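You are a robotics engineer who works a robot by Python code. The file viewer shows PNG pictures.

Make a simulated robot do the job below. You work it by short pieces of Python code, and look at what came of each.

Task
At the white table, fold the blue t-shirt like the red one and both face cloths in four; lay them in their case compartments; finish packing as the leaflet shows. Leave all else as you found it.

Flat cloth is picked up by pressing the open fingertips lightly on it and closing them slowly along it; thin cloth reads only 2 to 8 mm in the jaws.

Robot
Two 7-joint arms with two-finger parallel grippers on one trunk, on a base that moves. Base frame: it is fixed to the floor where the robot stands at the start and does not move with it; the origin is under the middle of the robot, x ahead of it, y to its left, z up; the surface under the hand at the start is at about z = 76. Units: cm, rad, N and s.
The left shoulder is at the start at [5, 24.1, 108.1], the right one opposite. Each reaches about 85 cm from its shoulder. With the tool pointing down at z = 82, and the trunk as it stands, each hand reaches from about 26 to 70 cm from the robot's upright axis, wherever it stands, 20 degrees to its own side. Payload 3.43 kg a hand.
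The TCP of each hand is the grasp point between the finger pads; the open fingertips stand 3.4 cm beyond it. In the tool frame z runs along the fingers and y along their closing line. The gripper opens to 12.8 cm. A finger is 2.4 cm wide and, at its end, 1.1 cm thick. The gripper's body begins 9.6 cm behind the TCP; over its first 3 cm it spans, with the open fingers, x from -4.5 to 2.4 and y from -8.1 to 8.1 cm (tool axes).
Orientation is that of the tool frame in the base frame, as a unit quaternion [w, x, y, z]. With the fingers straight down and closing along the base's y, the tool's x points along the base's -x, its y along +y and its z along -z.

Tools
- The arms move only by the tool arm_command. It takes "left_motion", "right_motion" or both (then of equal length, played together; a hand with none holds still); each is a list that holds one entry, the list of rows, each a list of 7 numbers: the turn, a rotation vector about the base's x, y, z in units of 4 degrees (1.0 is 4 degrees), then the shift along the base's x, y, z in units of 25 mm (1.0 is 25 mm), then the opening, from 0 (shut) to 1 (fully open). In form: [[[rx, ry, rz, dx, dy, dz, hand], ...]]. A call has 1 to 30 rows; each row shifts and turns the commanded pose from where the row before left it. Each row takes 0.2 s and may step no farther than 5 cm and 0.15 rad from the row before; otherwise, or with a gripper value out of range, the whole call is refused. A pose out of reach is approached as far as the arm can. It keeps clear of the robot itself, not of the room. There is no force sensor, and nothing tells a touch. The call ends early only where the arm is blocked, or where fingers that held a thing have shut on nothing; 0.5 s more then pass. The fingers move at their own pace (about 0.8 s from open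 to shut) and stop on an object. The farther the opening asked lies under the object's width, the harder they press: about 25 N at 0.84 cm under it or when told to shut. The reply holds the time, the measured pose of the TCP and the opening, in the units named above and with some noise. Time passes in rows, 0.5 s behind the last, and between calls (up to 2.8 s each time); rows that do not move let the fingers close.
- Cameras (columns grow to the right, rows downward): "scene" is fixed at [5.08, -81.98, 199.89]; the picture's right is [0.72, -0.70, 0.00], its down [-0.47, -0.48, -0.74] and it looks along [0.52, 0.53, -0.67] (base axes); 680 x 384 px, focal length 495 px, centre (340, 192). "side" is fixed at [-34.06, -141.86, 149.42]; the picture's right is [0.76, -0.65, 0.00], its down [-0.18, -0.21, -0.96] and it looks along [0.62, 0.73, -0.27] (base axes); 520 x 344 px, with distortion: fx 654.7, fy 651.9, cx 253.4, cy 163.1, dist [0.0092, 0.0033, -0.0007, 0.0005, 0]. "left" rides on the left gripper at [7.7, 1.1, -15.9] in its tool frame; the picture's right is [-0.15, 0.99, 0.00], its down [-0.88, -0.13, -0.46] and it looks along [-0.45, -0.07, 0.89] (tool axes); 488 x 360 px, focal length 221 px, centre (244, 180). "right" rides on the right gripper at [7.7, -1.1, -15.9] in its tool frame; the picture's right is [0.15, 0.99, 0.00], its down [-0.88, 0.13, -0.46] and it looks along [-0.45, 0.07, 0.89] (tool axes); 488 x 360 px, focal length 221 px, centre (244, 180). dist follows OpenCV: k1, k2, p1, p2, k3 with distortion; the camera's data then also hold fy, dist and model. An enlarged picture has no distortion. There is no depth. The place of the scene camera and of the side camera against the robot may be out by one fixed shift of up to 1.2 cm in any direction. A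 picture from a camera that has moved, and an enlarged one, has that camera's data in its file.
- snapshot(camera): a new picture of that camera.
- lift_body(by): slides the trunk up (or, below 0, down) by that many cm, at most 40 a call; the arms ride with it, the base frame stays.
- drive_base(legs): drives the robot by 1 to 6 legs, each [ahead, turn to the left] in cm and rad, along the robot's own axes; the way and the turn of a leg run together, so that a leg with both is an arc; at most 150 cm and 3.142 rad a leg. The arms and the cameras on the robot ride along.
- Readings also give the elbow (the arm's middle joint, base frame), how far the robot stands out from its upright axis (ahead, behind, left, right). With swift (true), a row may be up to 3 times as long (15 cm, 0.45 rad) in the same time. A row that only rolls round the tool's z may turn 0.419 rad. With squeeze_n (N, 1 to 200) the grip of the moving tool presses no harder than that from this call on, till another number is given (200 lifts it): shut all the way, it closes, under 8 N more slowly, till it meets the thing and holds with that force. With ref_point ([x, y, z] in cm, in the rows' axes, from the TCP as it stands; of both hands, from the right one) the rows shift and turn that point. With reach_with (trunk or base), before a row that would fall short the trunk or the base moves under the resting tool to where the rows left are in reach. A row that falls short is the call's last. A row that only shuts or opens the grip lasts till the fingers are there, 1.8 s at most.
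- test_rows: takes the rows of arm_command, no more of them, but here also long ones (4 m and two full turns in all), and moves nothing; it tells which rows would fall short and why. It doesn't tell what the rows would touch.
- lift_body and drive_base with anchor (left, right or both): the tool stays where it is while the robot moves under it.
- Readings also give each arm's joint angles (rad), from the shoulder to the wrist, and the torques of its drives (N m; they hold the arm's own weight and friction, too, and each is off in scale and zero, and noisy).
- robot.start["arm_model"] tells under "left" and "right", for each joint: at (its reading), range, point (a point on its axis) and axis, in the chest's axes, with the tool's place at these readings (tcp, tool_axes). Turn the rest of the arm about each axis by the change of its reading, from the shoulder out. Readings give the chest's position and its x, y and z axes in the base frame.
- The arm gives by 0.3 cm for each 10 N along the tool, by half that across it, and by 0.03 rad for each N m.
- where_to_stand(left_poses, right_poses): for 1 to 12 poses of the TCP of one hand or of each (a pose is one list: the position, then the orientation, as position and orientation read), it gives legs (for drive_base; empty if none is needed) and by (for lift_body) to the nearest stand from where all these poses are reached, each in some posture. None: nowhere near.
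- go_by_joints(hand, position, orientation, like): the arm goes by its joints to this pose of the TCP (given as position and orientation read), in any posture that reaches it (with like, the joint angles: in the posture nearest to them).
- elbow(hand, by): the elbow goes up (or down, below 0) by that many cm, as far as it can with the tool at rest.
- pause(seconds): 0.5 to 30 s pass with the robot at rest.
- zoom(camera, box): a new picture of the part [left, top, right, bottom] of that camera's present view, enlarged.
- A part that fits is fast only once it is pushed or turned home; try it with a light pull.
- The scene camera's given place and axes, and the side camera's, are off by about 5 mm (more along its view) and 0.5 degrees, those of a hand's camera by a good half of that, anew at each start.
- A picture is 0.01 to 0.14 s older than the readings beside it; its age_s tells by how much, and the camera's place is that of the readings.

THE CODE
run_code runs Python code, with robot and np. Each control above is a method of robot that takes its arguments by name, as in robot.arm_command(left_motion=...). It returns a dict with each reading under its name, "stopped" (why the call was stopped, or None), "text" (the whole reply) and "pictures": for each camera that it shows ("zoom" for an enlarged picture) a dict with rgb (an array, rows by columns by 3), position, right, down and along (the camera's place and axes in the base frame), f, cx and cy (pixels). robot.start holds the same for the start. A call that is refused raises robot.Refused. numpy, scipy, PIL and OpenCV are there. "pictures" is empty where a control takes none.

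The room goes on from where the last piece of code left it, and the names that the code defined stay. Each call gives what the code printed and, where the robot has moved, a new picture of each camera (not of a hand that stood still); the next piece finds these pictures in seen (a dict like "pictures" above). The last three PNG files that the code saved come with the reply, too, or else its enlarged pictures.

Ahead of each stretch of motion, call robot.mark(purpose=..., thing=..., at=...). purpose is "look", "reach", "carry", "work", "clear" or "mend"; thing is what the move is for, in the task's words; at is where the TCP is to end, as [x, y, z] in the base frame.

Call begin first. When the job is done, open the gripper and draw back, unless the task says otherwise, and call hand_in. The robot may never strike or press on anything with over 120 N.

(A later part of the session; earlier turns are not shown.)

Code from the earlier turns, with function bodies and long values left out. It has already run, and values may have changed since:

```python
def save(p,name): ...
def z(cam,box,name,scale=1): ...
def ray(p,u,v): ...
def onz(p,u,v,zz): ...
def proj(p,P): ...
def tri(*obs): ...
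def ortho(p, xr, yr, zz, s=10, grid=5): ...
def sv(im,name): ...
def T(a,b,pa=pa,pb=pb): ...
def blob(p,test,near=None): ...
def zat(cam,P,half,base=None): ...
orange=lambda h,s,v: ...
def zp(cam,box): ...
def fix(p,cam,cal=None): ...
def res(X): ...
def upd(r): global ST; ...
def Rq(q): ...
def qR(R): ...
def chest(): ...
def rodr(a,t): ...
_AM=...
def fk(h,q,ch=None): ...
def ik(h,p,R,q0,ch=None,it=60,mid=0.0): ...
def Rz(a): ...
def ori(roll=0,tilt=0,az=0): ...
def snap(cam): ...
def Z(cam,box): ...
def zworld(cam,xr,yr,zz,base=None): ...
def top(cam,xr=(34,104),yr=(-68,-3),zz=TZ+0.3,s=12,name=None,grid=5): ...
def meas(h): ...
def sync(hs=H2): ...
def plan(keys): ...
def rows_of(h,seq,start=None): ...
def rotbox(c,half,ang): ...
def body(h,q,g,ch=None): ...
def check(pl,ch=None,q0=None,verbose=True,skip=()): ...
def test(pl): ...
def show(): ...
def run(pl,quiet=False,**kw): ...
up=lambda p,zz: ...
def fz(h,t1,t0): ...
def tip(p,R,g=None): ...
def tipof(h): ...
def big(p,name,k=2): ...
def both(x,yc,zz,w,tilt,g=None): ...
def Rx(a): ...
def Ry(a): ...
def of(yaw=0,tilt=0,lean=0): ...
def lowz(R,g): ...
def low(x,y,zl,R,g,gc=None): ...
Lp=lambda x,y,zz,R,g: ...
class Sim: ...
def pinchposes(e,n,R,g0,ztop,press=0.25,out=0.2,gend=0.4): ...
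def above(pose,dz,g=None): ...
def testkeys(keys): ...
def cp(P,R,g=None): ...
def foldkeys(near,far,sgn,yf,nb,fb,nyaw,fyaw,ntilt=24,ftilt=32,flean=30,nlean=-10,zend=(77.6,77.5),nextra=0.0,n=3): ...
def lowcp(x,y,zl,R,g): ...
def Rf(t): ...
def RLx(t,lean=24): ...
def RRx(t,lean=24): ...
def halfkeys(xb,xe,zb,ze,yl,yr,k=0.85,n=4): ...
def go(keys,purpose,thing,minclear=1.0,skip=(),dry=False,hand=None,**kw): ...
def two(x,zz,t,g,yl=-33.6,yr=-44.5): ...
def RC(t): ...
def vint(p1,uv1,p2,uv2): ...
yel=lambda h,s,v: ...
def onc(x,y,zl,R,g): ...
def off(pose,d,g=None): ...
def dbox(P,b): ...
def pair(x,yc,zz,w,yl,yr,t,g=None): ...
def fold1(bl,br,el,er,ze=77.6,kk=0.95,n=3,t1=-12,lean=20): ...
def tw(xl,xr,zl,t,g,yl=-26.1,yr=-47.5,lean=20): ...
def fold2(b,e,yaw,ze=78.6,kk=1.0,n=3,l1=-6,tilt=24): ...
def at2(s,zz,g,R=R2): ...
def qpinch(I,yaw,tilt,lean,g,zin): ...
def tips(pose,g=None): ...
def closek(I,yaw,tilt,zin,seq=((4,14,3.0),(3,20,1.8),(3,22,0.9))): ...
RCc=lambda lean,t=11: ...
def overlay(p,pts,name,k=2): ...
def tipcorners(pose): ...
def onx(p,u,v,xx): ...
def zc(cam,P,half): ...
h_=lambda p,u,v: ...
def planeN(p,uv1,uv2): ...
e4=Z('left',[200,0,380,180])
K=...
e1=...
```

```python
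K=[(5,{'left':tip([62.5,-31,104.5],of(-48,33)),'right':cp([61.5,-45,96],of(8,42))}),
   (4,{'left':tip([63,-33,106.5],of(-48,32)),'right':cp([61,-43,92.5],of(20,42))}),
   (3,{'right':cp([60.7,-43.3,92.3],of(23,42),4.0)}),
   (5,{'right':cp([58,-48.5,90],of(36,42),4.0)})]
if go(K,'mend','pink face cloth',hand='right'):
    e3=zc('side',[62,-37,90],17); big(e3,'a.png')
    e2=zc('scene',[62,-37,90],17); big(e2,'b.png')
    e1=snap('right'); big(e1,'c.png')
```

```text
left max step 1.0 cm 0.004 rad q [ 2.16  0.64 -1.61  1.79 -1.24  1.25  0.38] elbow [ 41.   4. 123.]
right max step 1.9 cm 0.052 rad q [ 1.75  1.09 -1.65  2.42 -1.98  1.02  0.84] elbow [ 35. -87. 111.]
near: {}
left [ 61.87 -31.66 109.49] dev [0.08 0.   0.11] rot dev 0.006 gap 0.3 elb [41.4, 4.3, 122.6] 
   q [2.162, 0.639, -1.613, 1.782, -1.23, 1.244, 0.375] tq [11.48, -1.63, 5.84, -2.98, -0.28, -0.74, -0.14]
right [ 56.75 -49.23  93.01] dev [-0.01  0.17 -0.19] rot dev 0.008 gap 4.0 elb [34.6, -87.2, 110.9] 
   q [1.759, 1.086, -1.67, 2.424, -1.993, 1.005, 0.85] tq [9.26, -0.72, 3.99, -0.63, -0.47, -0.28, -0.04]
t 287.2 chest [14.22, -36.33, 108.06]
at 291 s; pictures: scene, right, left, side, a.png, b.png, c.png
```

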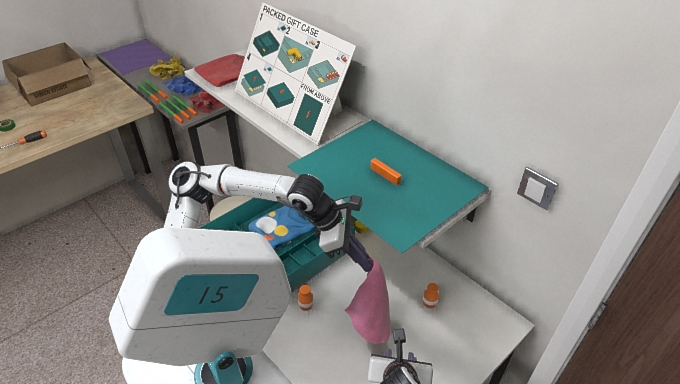

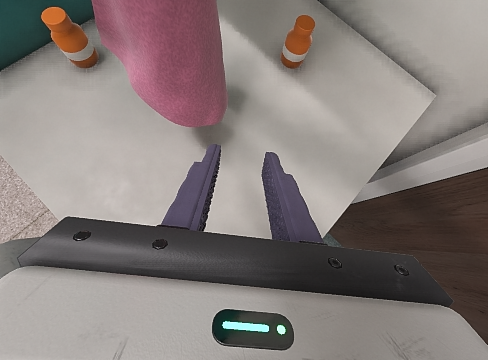

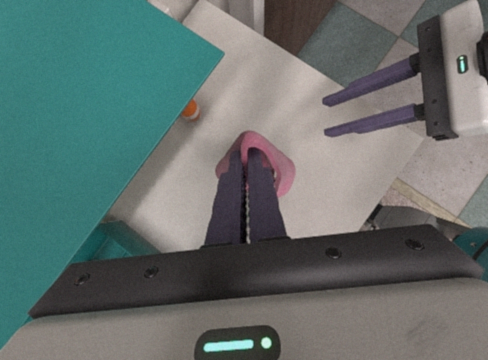

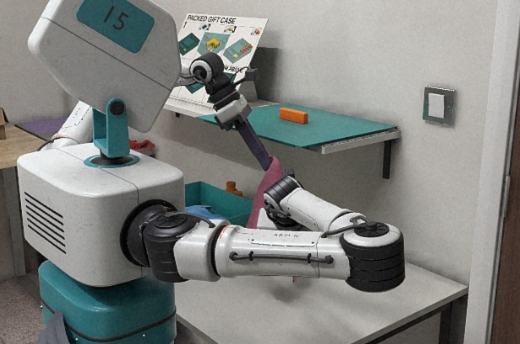

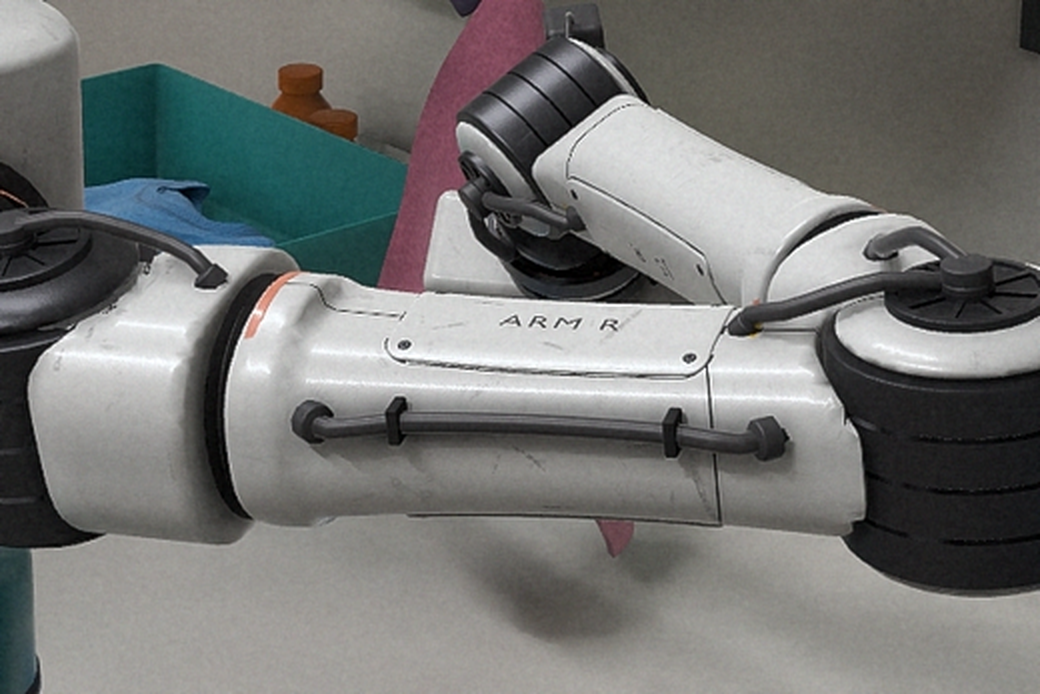

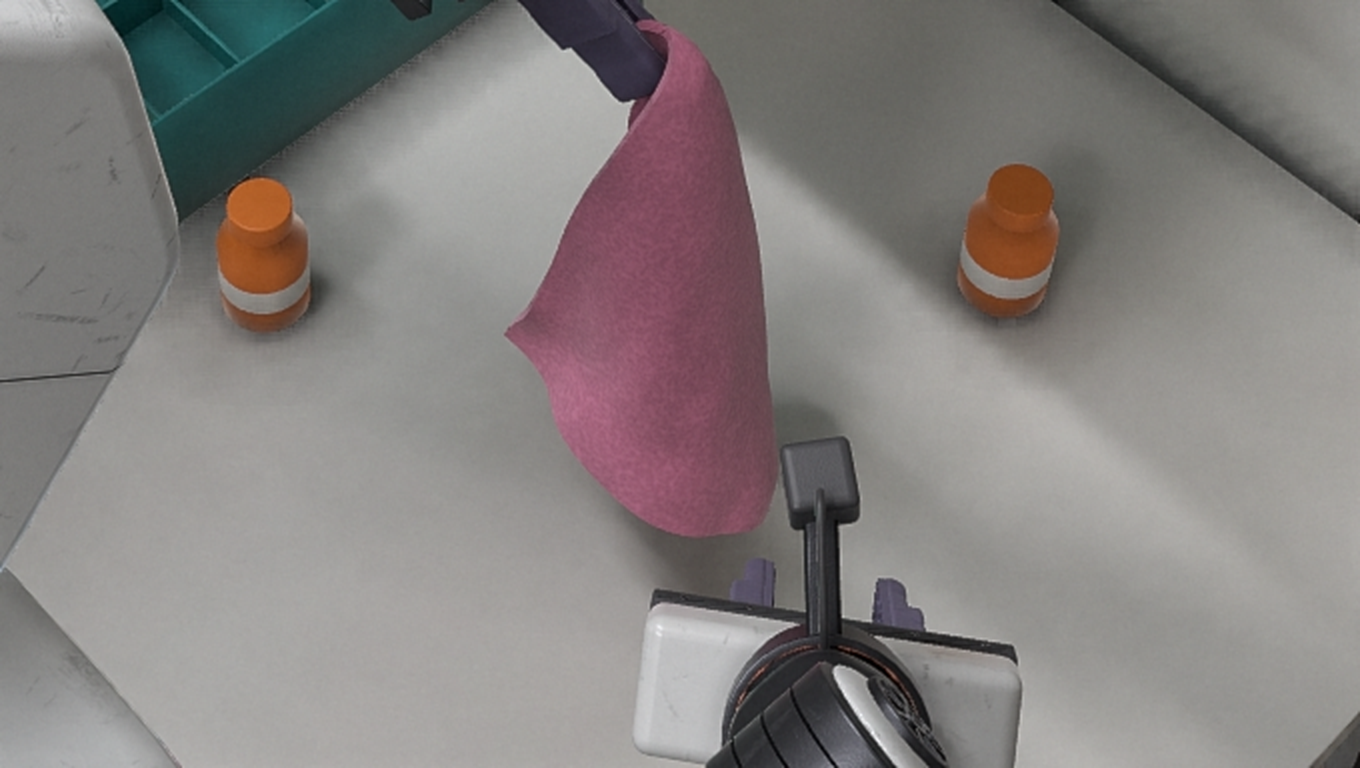

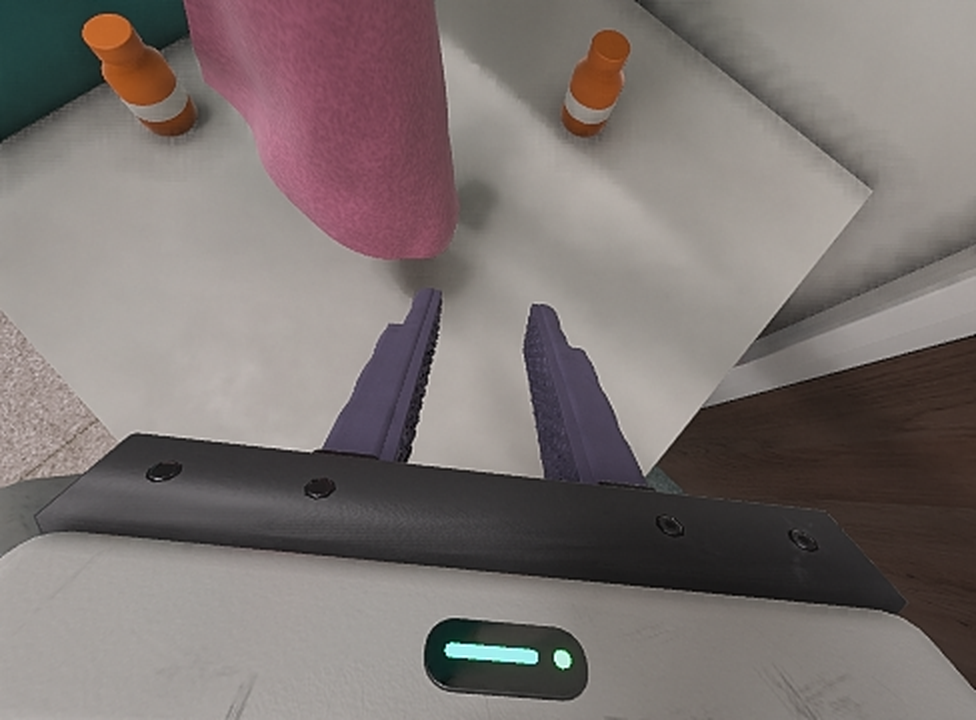

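```python
f2=zc('scene',[58,-30,88],7); big(f2,'a.png')
f1=Z('right',[80,0,180,90]); big(f1,'b.png')
print('P2',tri(h_(e2,505,333),h_(e1,205,85)))
print('edge',tri(h_(e2,545,383),h_(e1,250,125)))
print(_AM['left'][5])
```

```text
P2 (array([ 57.49, -30.86,  91.85]), [0.03, 0.03])
edge (array([ 57.56, -33.33,  91.06]), [0.18, 0.18])
[[-1.15192  2.96706]
 [-0.40143  2.56563]
 [-2.56563  2.56563]
 [ 0.03491  2.51327]
 [-2.86234  2.86234]
 [-2.00713  2.00713]
 [-3.00197  3.00197]]
at 294 s; pictures: a.png, b.png
```

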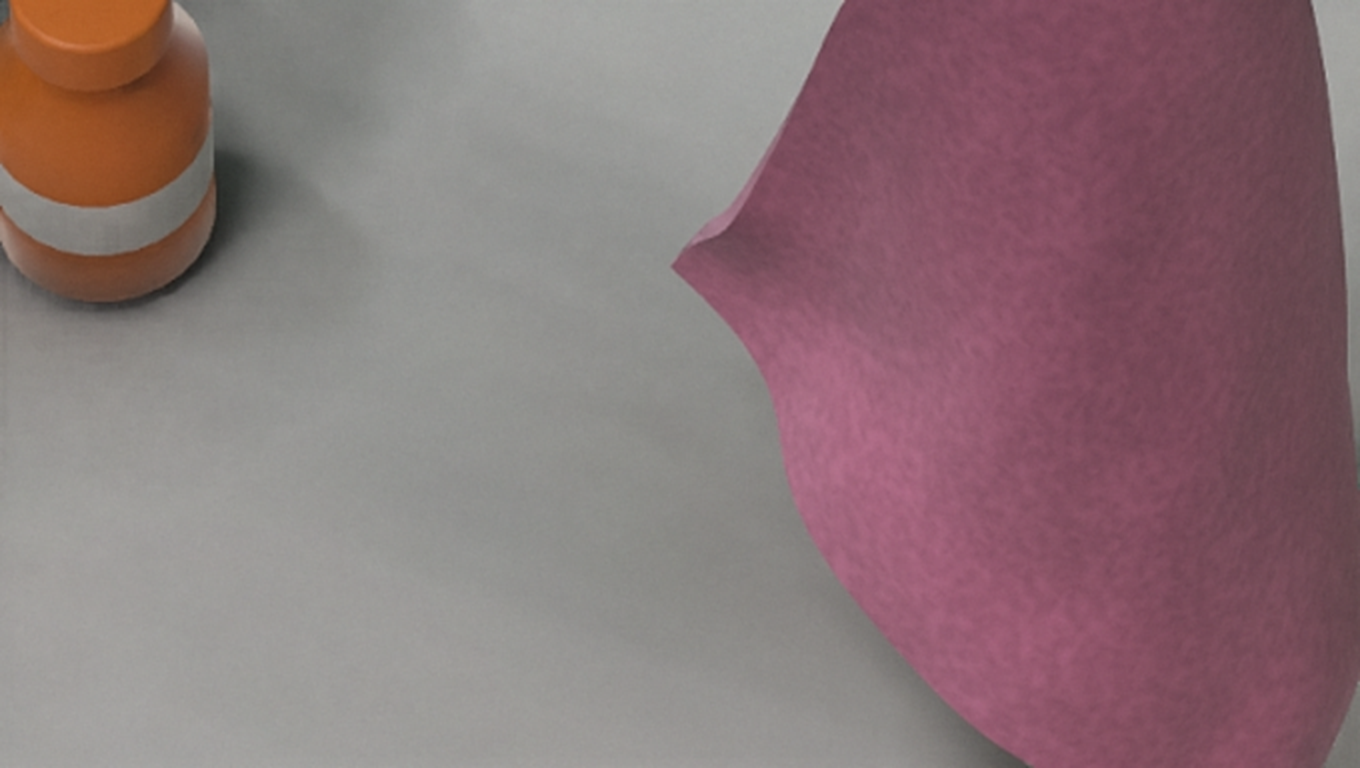

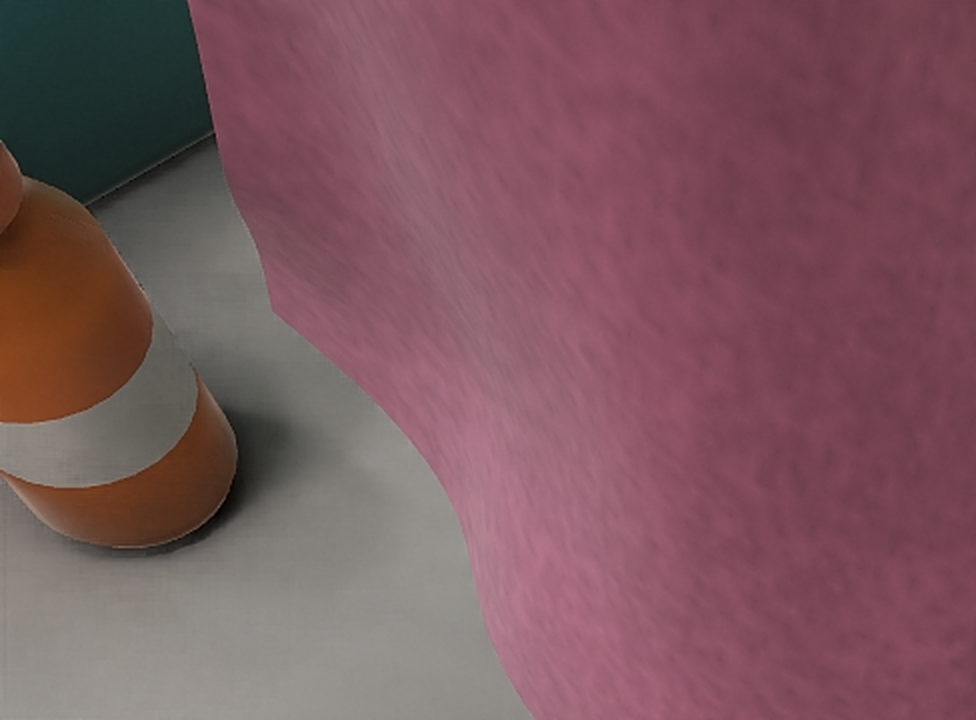

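```python
T0=np.array([63,-33,106.5]); P2=np.array([57.5,-30.87,91.85])
for T1,rot,yr,tr in (([68,-42,106.5],78,-12,60),([68,-42,106.5],70,-15,60),([69,-43,106.5],78,-10,58)):
    T1=np.array(T1); P2n=T1+Rz(rot)@(P2-T0)
    hd=np.array([np.cos(np.radians(yr)),np.sin(np.radians(yr)),0])
    G=tip(P2n+hd*2.1+[0,0,0.4],of(yr,tr),3.6); preG=off(G,-hd*6+[0,0,0.8])
    K=[(7,{'left':tip([65,-38.5,106.5],of(-48+rot/2,32)),'right':tip([58.5,-48,91.5],of(14,48),3.8)}),(7,{'left':tip(T1,of(-48+rot,32)),'right':preG})]
    print(P2n.round(1),testkeys(K+[(5,{'right':G})]))
    with Sim() as s: s.go(K); s.go([(5,{'right':G})])
```

```text
[ 64.8 -46.9  91.8] right hand would fall short: row 8 (row 8: joint 4 at its end (1 is at the shoulder); short by 0.3 cm and 0.07 rad; another posture of the arm reaches the last pose; with reach_with the robot looks for a place from which the rows are in reach)
left max step 1.1 cm 0.097 rad q [ 2.3  -0.27 -1.9   0.97 -1.26  1.64  1.63] elbow [ 42. -23. 127.]
right max step 0.8 cm 0.071 rad q [ 1.75  0.32 -1.77  2.35 -2.41  1.98  2.12] elbow [ 48. -69. 113.]
near: {('right', 'IK'): (np.float64(0.5), 2), ('left', 'lid'): (3.0, 10, 'finger'), 'arms': (5.5, 8, 'body', 'cam')}
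right max step 1.2 cm 0.000 rad q [ 1.76  0.41 -1.82  2.21 -2.49  1.78  1.99] elbow [ 48. -71. 113.]
near: {'arms': (4.8, 4, 'body', 'cam')}
[ 64.1 -46.4  91.8] right hand would fall short: row 8 (row 8: joint 4 at its end (1 is at the shoulder); short by 0.4 cm and 0.087 rad; another posture of the arm reaches the last pose; with reach_with the robot looks for a place from which the rows are in reach)
left max step 1.0 cm 0.087 rad q [ 2.31 -0.19 -1.87  1.1  -1.29  1.57  1.56] elbow [ 42. -20. 128.]
right max step 0.9 cm 0.078 rad q [ 1.84  0.23 -1.82  2.31 -2.28  1.97  2.25] elbow [ 49. -66. 116.]
near: {('right', 'IK'): (np.float64(0.5), 2), ('left', 'lid'): (2.9, 10, 'finger'), 'arms': (5.7, 8, 'body', 'cam')}
right max step 1.2 cm 0.000 rad q [ 1.85  0.33 -1.9   2.19 -2.39  1.78  2.12] elbow [ 48. -69. 116.]
near: {'arms': (4.9, 4, 'body', 'cam')}
[ 65.8 -47.9  91.8] right hand would fall short: row 8 (row 8: joint 4 at its end (1 is at the shoulder); short by 0.2 cm and 0.07 rad; another posture of the arm reaches the last pose; with reach_with the robot looks for a place from which the rows are in reach)
left max step 1.1 cm 0.097 rad q [ 2.27 -0.32 -1.91  0.86 -1.27  1.65  1.58] elbow [ 42. -24. 126.]
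right max step 0.8 cm 0.065 rad q [ 1.59  0.44 -1.62  2.37 -2.52  1.99  1.9 ] elbow [ 48. -72. 109.]
near: {('right', 'IK'): (np.float64(0.5), 2), ('left', 'lid'): (3.0, 9, 'finger'), 'arms': (5.4, 8, 'body', 'cam')}
right max step 1.2 cm 0.000 rad q [ 1.59  0.51 -1.65  2.21 -2.58  1.78  1.78] elbow [ 47. -74. 109.]
near: {'arms': (4.2, 4, 'body', 'cam')}
at 294 s; pictures: scene, side
```

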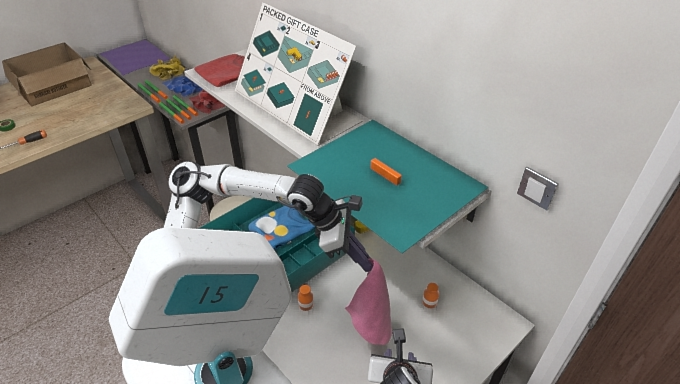

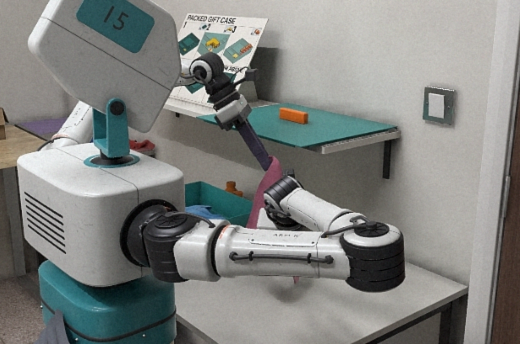

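```python
T1=np.array([68.3,-41.6,106.5]); rot=75; yr=-10; tr=55
P2n=T1+Rz(rot)@(P2-T0); hd=np.array([np.cos(np.radians(yr)),np.sin(np.radians(yr)),0])
G=tip(P2n+hd*2.1+[0,0,0.4],of(yr,tr),3.8); preG=off(G,-hd*5.5+[0,0,0.6])
K=[(8,{'left':tip([65,-38,106.5],of(-48+rot/2,32)),'right':tip([58.8,-47.5,90.5],of(8,40),3.8)}),(8,{'left':tip(T1,of(-48+rot,32)),'right':preG})]
print(P2n,testkeys(K+[(5,{'right':G})]))
if go(K,'mend','pink face cloth',hand='right'):
    g1=zc('right',P2n,8); overlay(g1,tipcorners(G),'a.png')
    g3=zc('side',P2n,8); overlay(g3,tipcorners(G),'b.png')
    g2=zc('scene',P2n,8); overlay(g2,tipcorners(G),'c.png')
```

```text
[ 64.81907324 -46.36130748  91.85      ] every row is in reach
left max step 0.8 cm 0.082 rad q [ 2.3  -0.22 -1.89  1.03 -1.28  1.61  1.6 ] elbow [ 42. -21. 127.]
right max step 0.6 cm 0.061 rad q [ 1.78  0.37 -1.73  2.33 -2.32  1.87  2.04] elbow [ 48. -70. 114.]
near: {('left', 'lid'): (2.6, 12, 'finger'), 'arms': (4.7, 10, 'body', 'cam')}
left [ 66.68 -42.43 109.48] dev [-0.01 -0.01  0.1 ] rot dev 0.009 gap 0.29 elb [42.1, -21.2, 127.5] 
   q [2.299, -0.22, -1.883, 1.035, -1.292, 1.609, 1.604] tq [11.79, 5.97, 3.21, -4.03, -0.76, -0.16, -0.09]
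right [ 58.75 -45.11  94.67] dev [ 0.02  0.18 -0.13] rot dev 0.008 gap 4.0 elb [47.6, -69.8, 115.4] 
   q [1.834, 0.356, -1.784, 2.327, -2.3, 1.827, 2.089] tq [11.91, 0.96, 4.12, -0.86, -0.73, 0.49, -0.18]
t 297.9 chest [14.22, -36.33, 108.06]
at 301 s; pictures: scene, right, left, side, a.png, b.png, c.png
```

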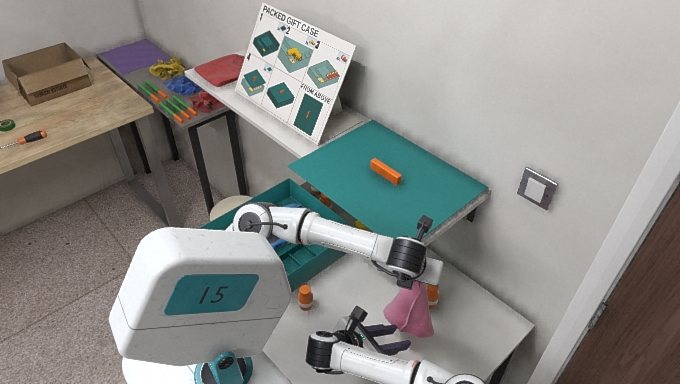

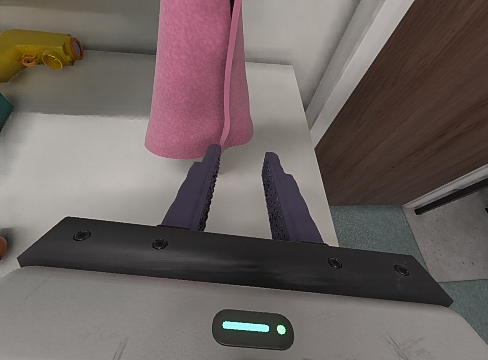

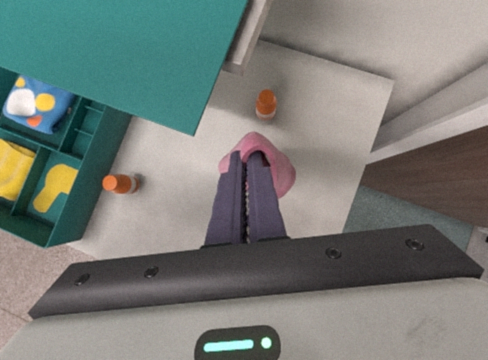

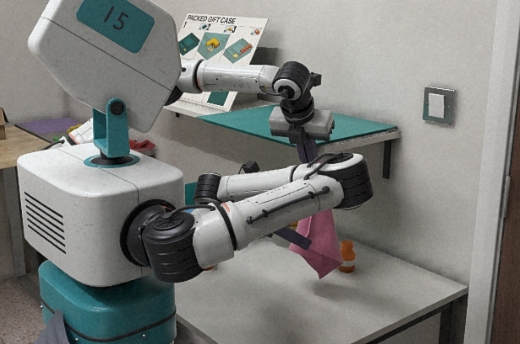

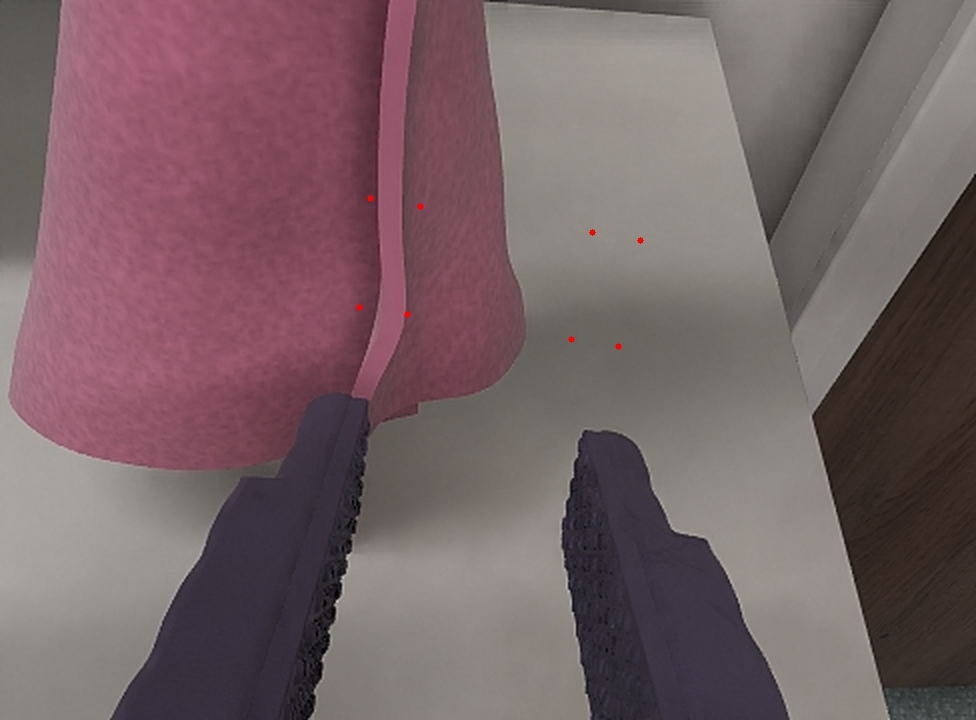

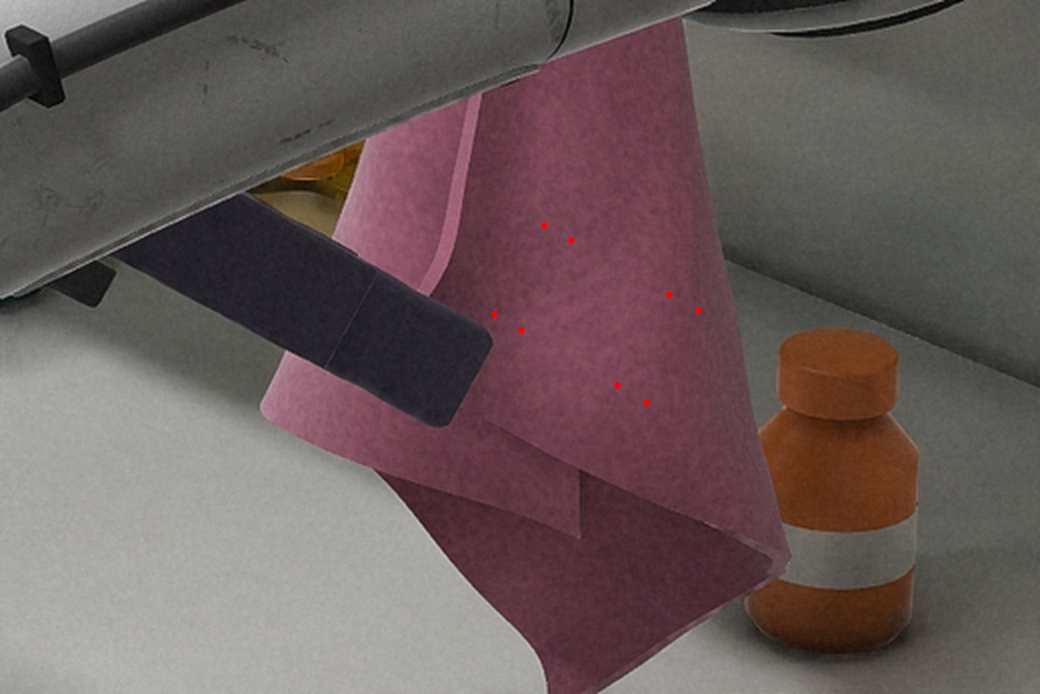

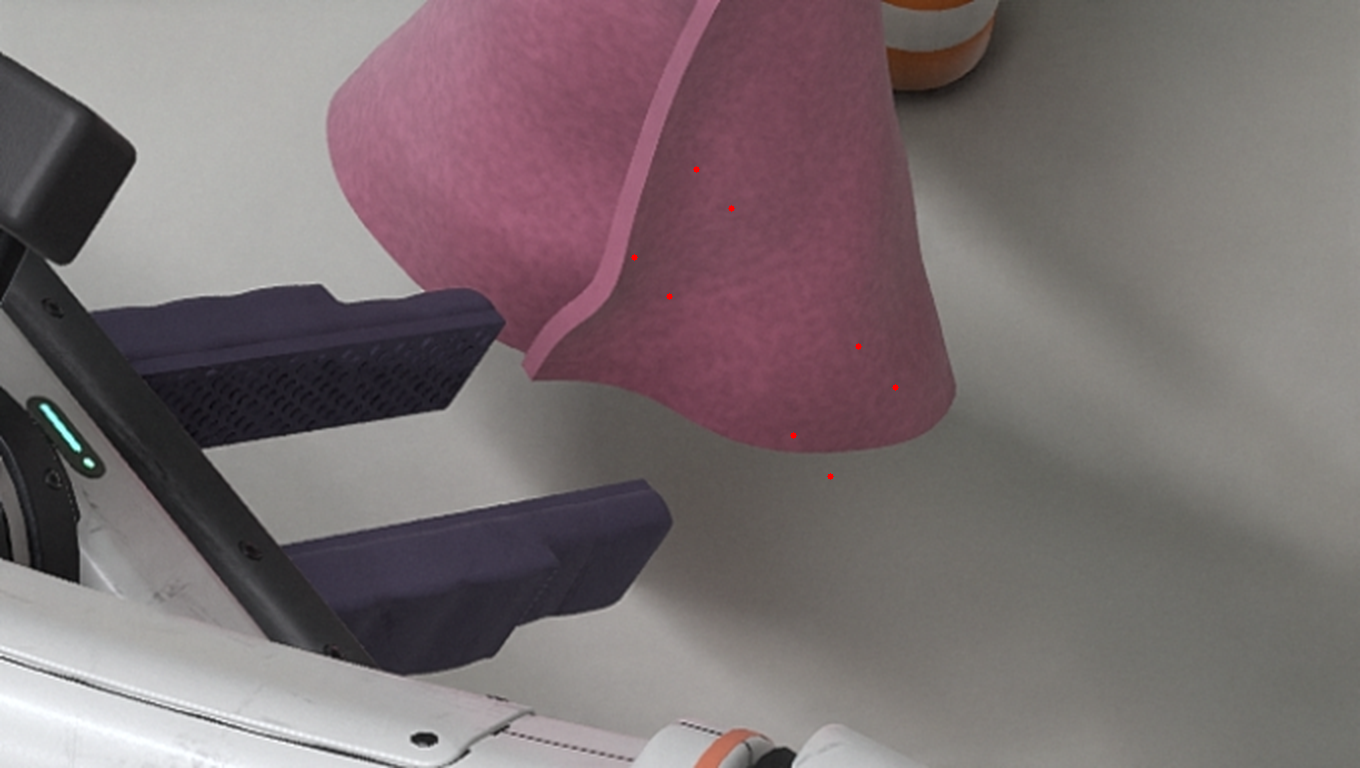

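```python
print('kink',tri(h_(g1,392,320),h_(g3,445,265),h_(g2,603,290)))
print('corner',tri(h_(g1,342,442),h_(g2,530,375)))
o,d=ray(g2,530/2,375/2); n=planeN(g1,(392,320),(362,395)); t=(g1['position']-o)@n/(d@n); print((o+d*t).round(2))
def onplane(p,uv,p2,a,b):
    o,d=ray(p,uv[0]/2,uv[1]/2); n=planeN(p2,a,b); return (o+d*((p2['position']-o)@n/(d@n))).round(2)
print('bottom edge',onplane(g2,(620,385),g3,(487,420),(580,470)),onplane(g2,(700,422),g3,(487,420),(580,470)),onplane(g2,(790,452),g3,(487,420),(700,522)))
print('P4',tri(h_(g1,418,413),h_(g3,580,538)))
print('lobe',tri(h_(g1,200,470),h_(g3,300,435)), 'upper edge',onplane(g1,(392,150),g3,(475,100),(452,235)))
```

```text
kink (array([ 64.58, -44.25,  93.25]), [0.1, 0.1, 0.15])
corner (array([ 64.29, -43.23,  89.31]), [0.09, 0.09])
[ 64.39 -43.14  88.94]
bottom edge [ 65.27 -44.74  89.43] [ 66.19 -46.16  88.68] [ 67.38 -47.65  87.96]
P4 (array([ 67.87, -45.46,  85.79]), [0.08, 0.08])
lobe (array([ 64.53, -39.7 ,  87.6 ]), [0.21, 0.21]) upper edge [ 65.45 -44.05  96.82]
at 301 s; pictures: none, as the robot has not moved
```

```python
print(onplane(g2,(533,379),g3,(487,420),(580,470)), onplane(g2,(528,370),g3,(445,265),(425,290)), onplane(g2,(560,320),g3,(445,265),(425,290)))
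g1b=Z('right',[195,110,255,170]); big(g1b,'a.png')
g3b=zc('side',[64,-44,91.5],4); big(g3b,'b.png')
g4=Z('left',[210,120,310,220]); big(g4,'c.png')
```

```text
[ 63.37 -43.9   90.79] [ 62.83 -44.1   91.94] [ 63.83 -44.01  92.54]
at 301 s; pictures: a.png, b.png, c.png
```

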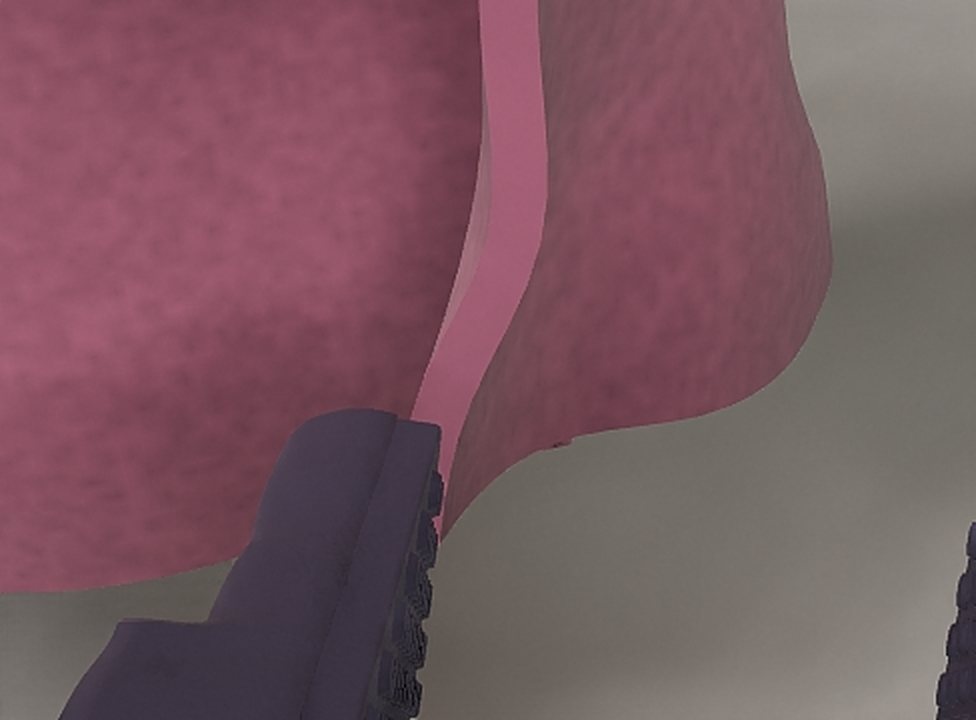

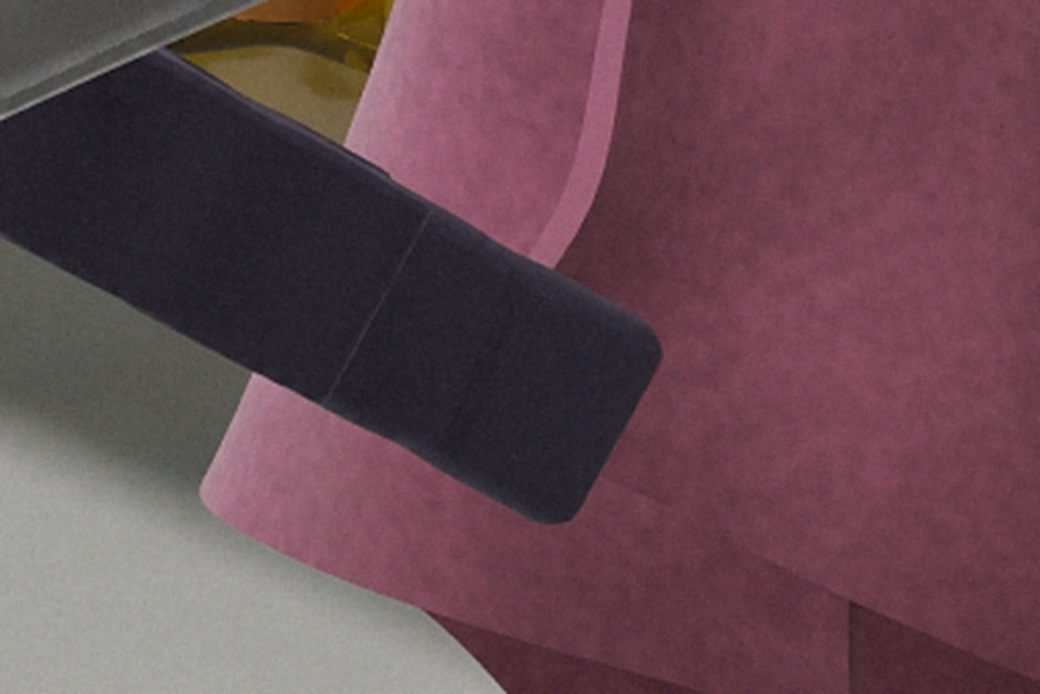

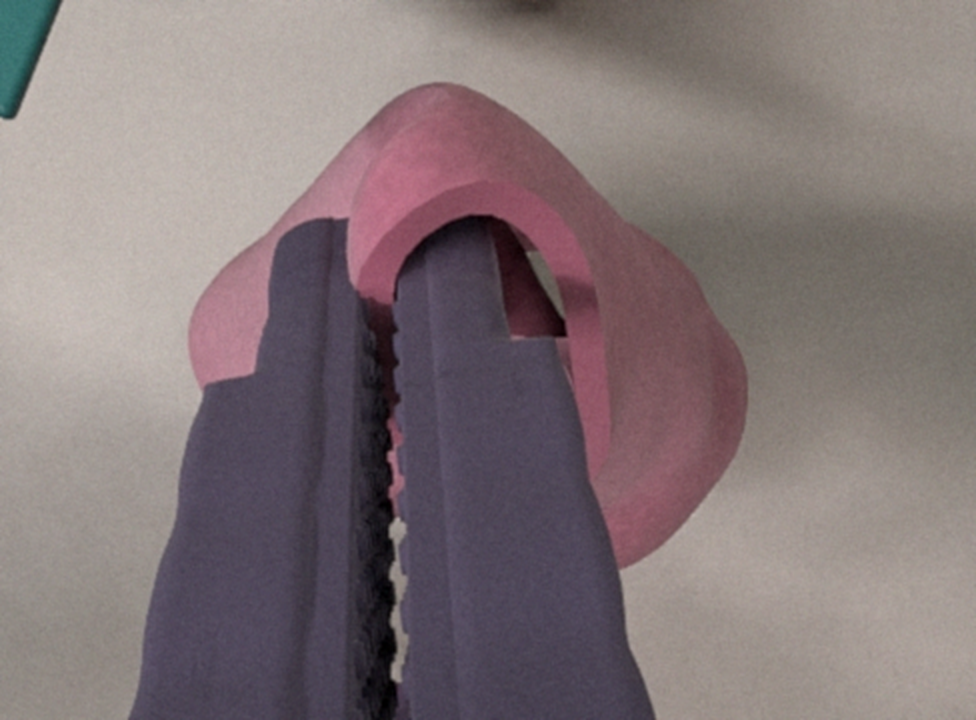

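```python
Rg=of(-14,55)
K=[(3,{'right':tip([61.9,-43.9,92.2],of(-12,55),3.4)}),(4,{'right':tip([65.2,-44.65,91.4],Rg,3.0)}),(5,{'right':tip([65.2,-44.65,91.4],Rg,0)})]
if go(K,'mend','pink face cloth',hand='right'):
    g1=zc('right',[64,-44,91.5],8); big(g1,'a.png')
    g3=zc('side',[64,-44,91.5],8); big(g3,'b.png')
    g2=zc('scene',[64,-44,91.5],8); big(g2,'c.png')
```

```text
right max step 1.2 cm 0.012 rad q [ 1.8   0.3  -1.81  2.15 -2.32  1.79  2.07] elbow [ 48. -68. 114.]
near: {'arms': (4.9, 6, 'body', 'cam')}
left [ 66.68 -42.43 109.47] dev [-0.01 -0.01  0.09] rot dev 0.011 gap 0.29 elb [42.1, -21.1, 127.5] 
   q [2.299, -0.218, -1.883, 1.038, -1.293, 1.607, 1.606] tq [12.15, 5.56, 3.3, -4.3, -0.73, -0.08, -0.06]
right [ 62.6  -43.79  93.19] dev [ 0.1   0.19 -0.16] rot dev 0.011 gap 0.3 elb [47.9, -67.0, 117.2] 
   q [1.895, 0.258, -1.906, 2.143, -2.269, 1.705, 2.136] tq [12.28, 1.58, 4.02, -1.06, -0.84, 0.57, -0.07]
t 304.4 chest [14.22, -36.33, 108.16]
at 305 s; pictures: scene, right, side, a.png, b.png, c.png
```

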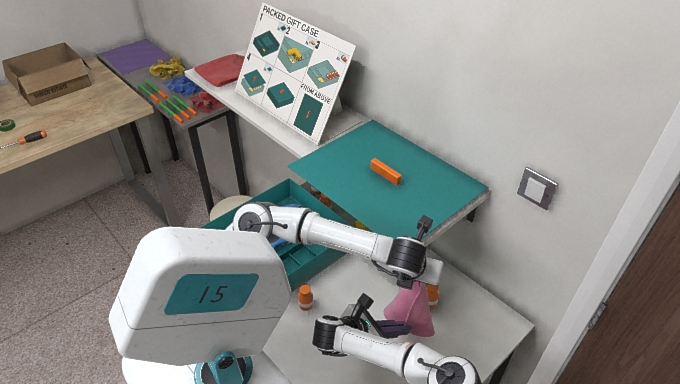

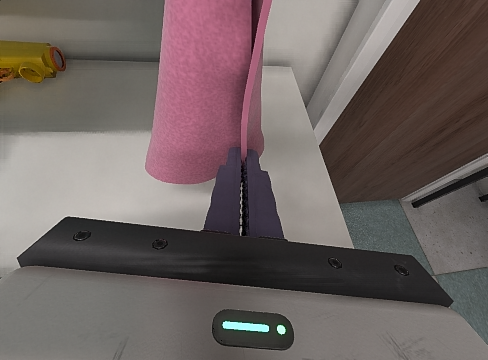

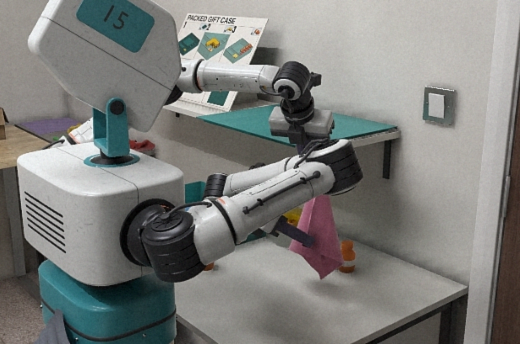

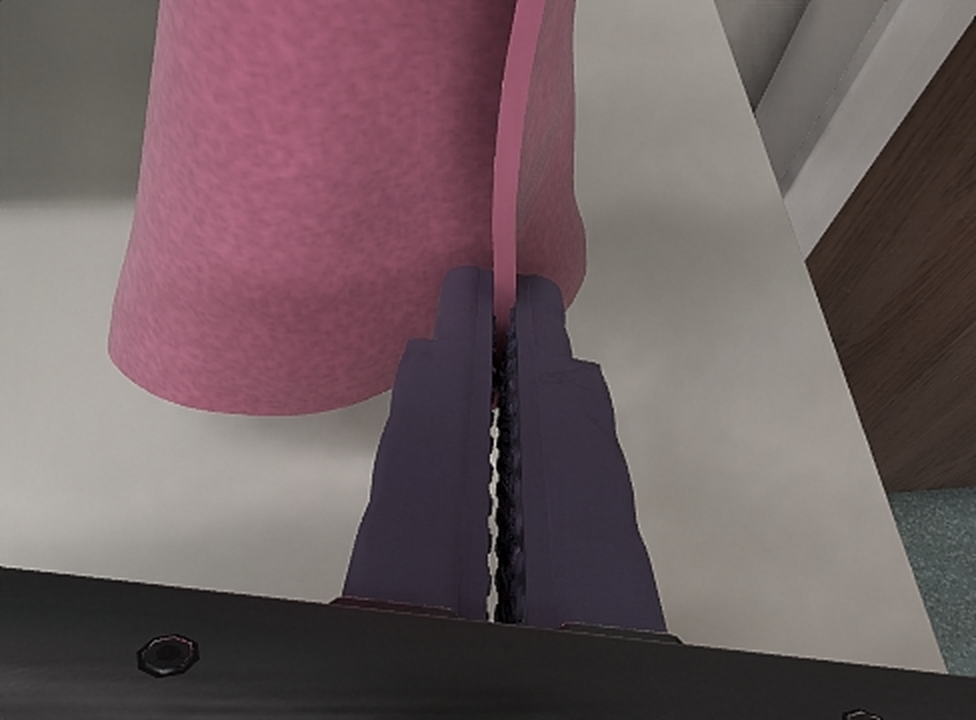

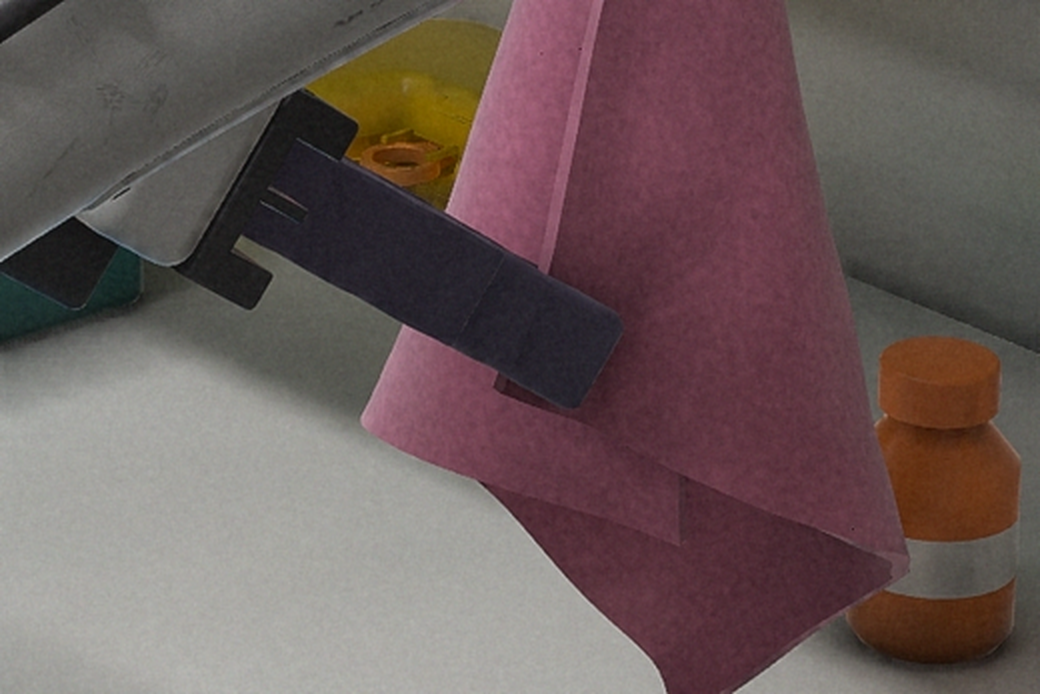

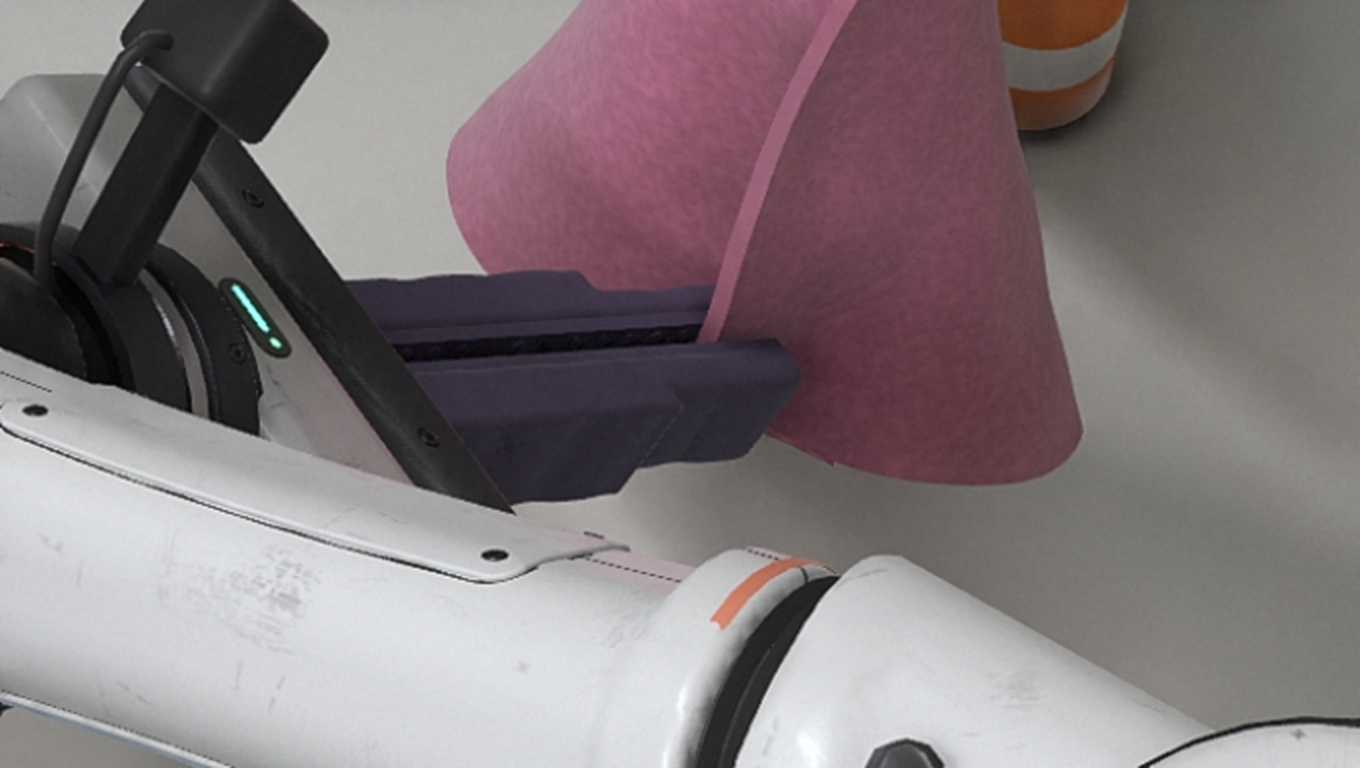

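```python
K=[(6,{'left':tip([65.5,-37,106],of(2,32)),'right':tip([64.5,-45.5,92.8],of(4,47))}),
   (6,{'left':tip([63.3,-32,104],of(-24,33)),'right':tip([63,-45.7,96.3],of(26,39))}),
   (6,{'left':tip([62,-28.8,101.5],of(-48,34)),'right':tip([62,-45.3,101.5],of(48,34))})]
if go(K,'work','pink face cloth',hand='right'):
    e3=zc('side',[62,-37,90],17); big(e3,'a.png')
    e2=zc('scene',[62,-37,90],17); big(e2,'b.png')
```

```text
left max step 1.2 cm 0.076 rad q [ 2.14  0.83 -1.71  2.   -1.31  1.11  0.37] elbow [ 39.   9. 120.]
right max step 1.0 cm 0.068 rad q [ 2.1   0.85 -1.67  1.98 -1.31  1.14  0.33] elbow [ 38. -83. 119.]
near: {('left', 'lid'): (2.3, 1, 'finger'), 'arms': (1.5, 4, 'body', 'cam')}
left [ 60.77 -27.36 104.39] dev [0.04 0.03 0.07] rot dev 0.008 gap 0.29 elb [38.5, 9.2, 120.1] 
   q [2.152, 0.838, -1.726, 1.998, -1.306, 1.101, 0.361] tq [10.01, -2.87, 5.75, -2.4, -0.36, -0.79, -0.1]
right [ 60.79 -46.55 104.23] dev [ 0.06  0.16 -0.09] rot dev 0.006 gap 0.29 elb [37.8, -82.6, 119.2] 
   q [2.105, 0.843, -1.681, 1.986, -1.316, 1.124, 0.332] tq [10.8, -1.1, 4.84, -2.18, -0.27, -0.61, -0.08]
t 309.4 chest [14.21, -36.33, 108.15]
at 312 s; pictures: scene, right, left, side, a.png, b.png
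```

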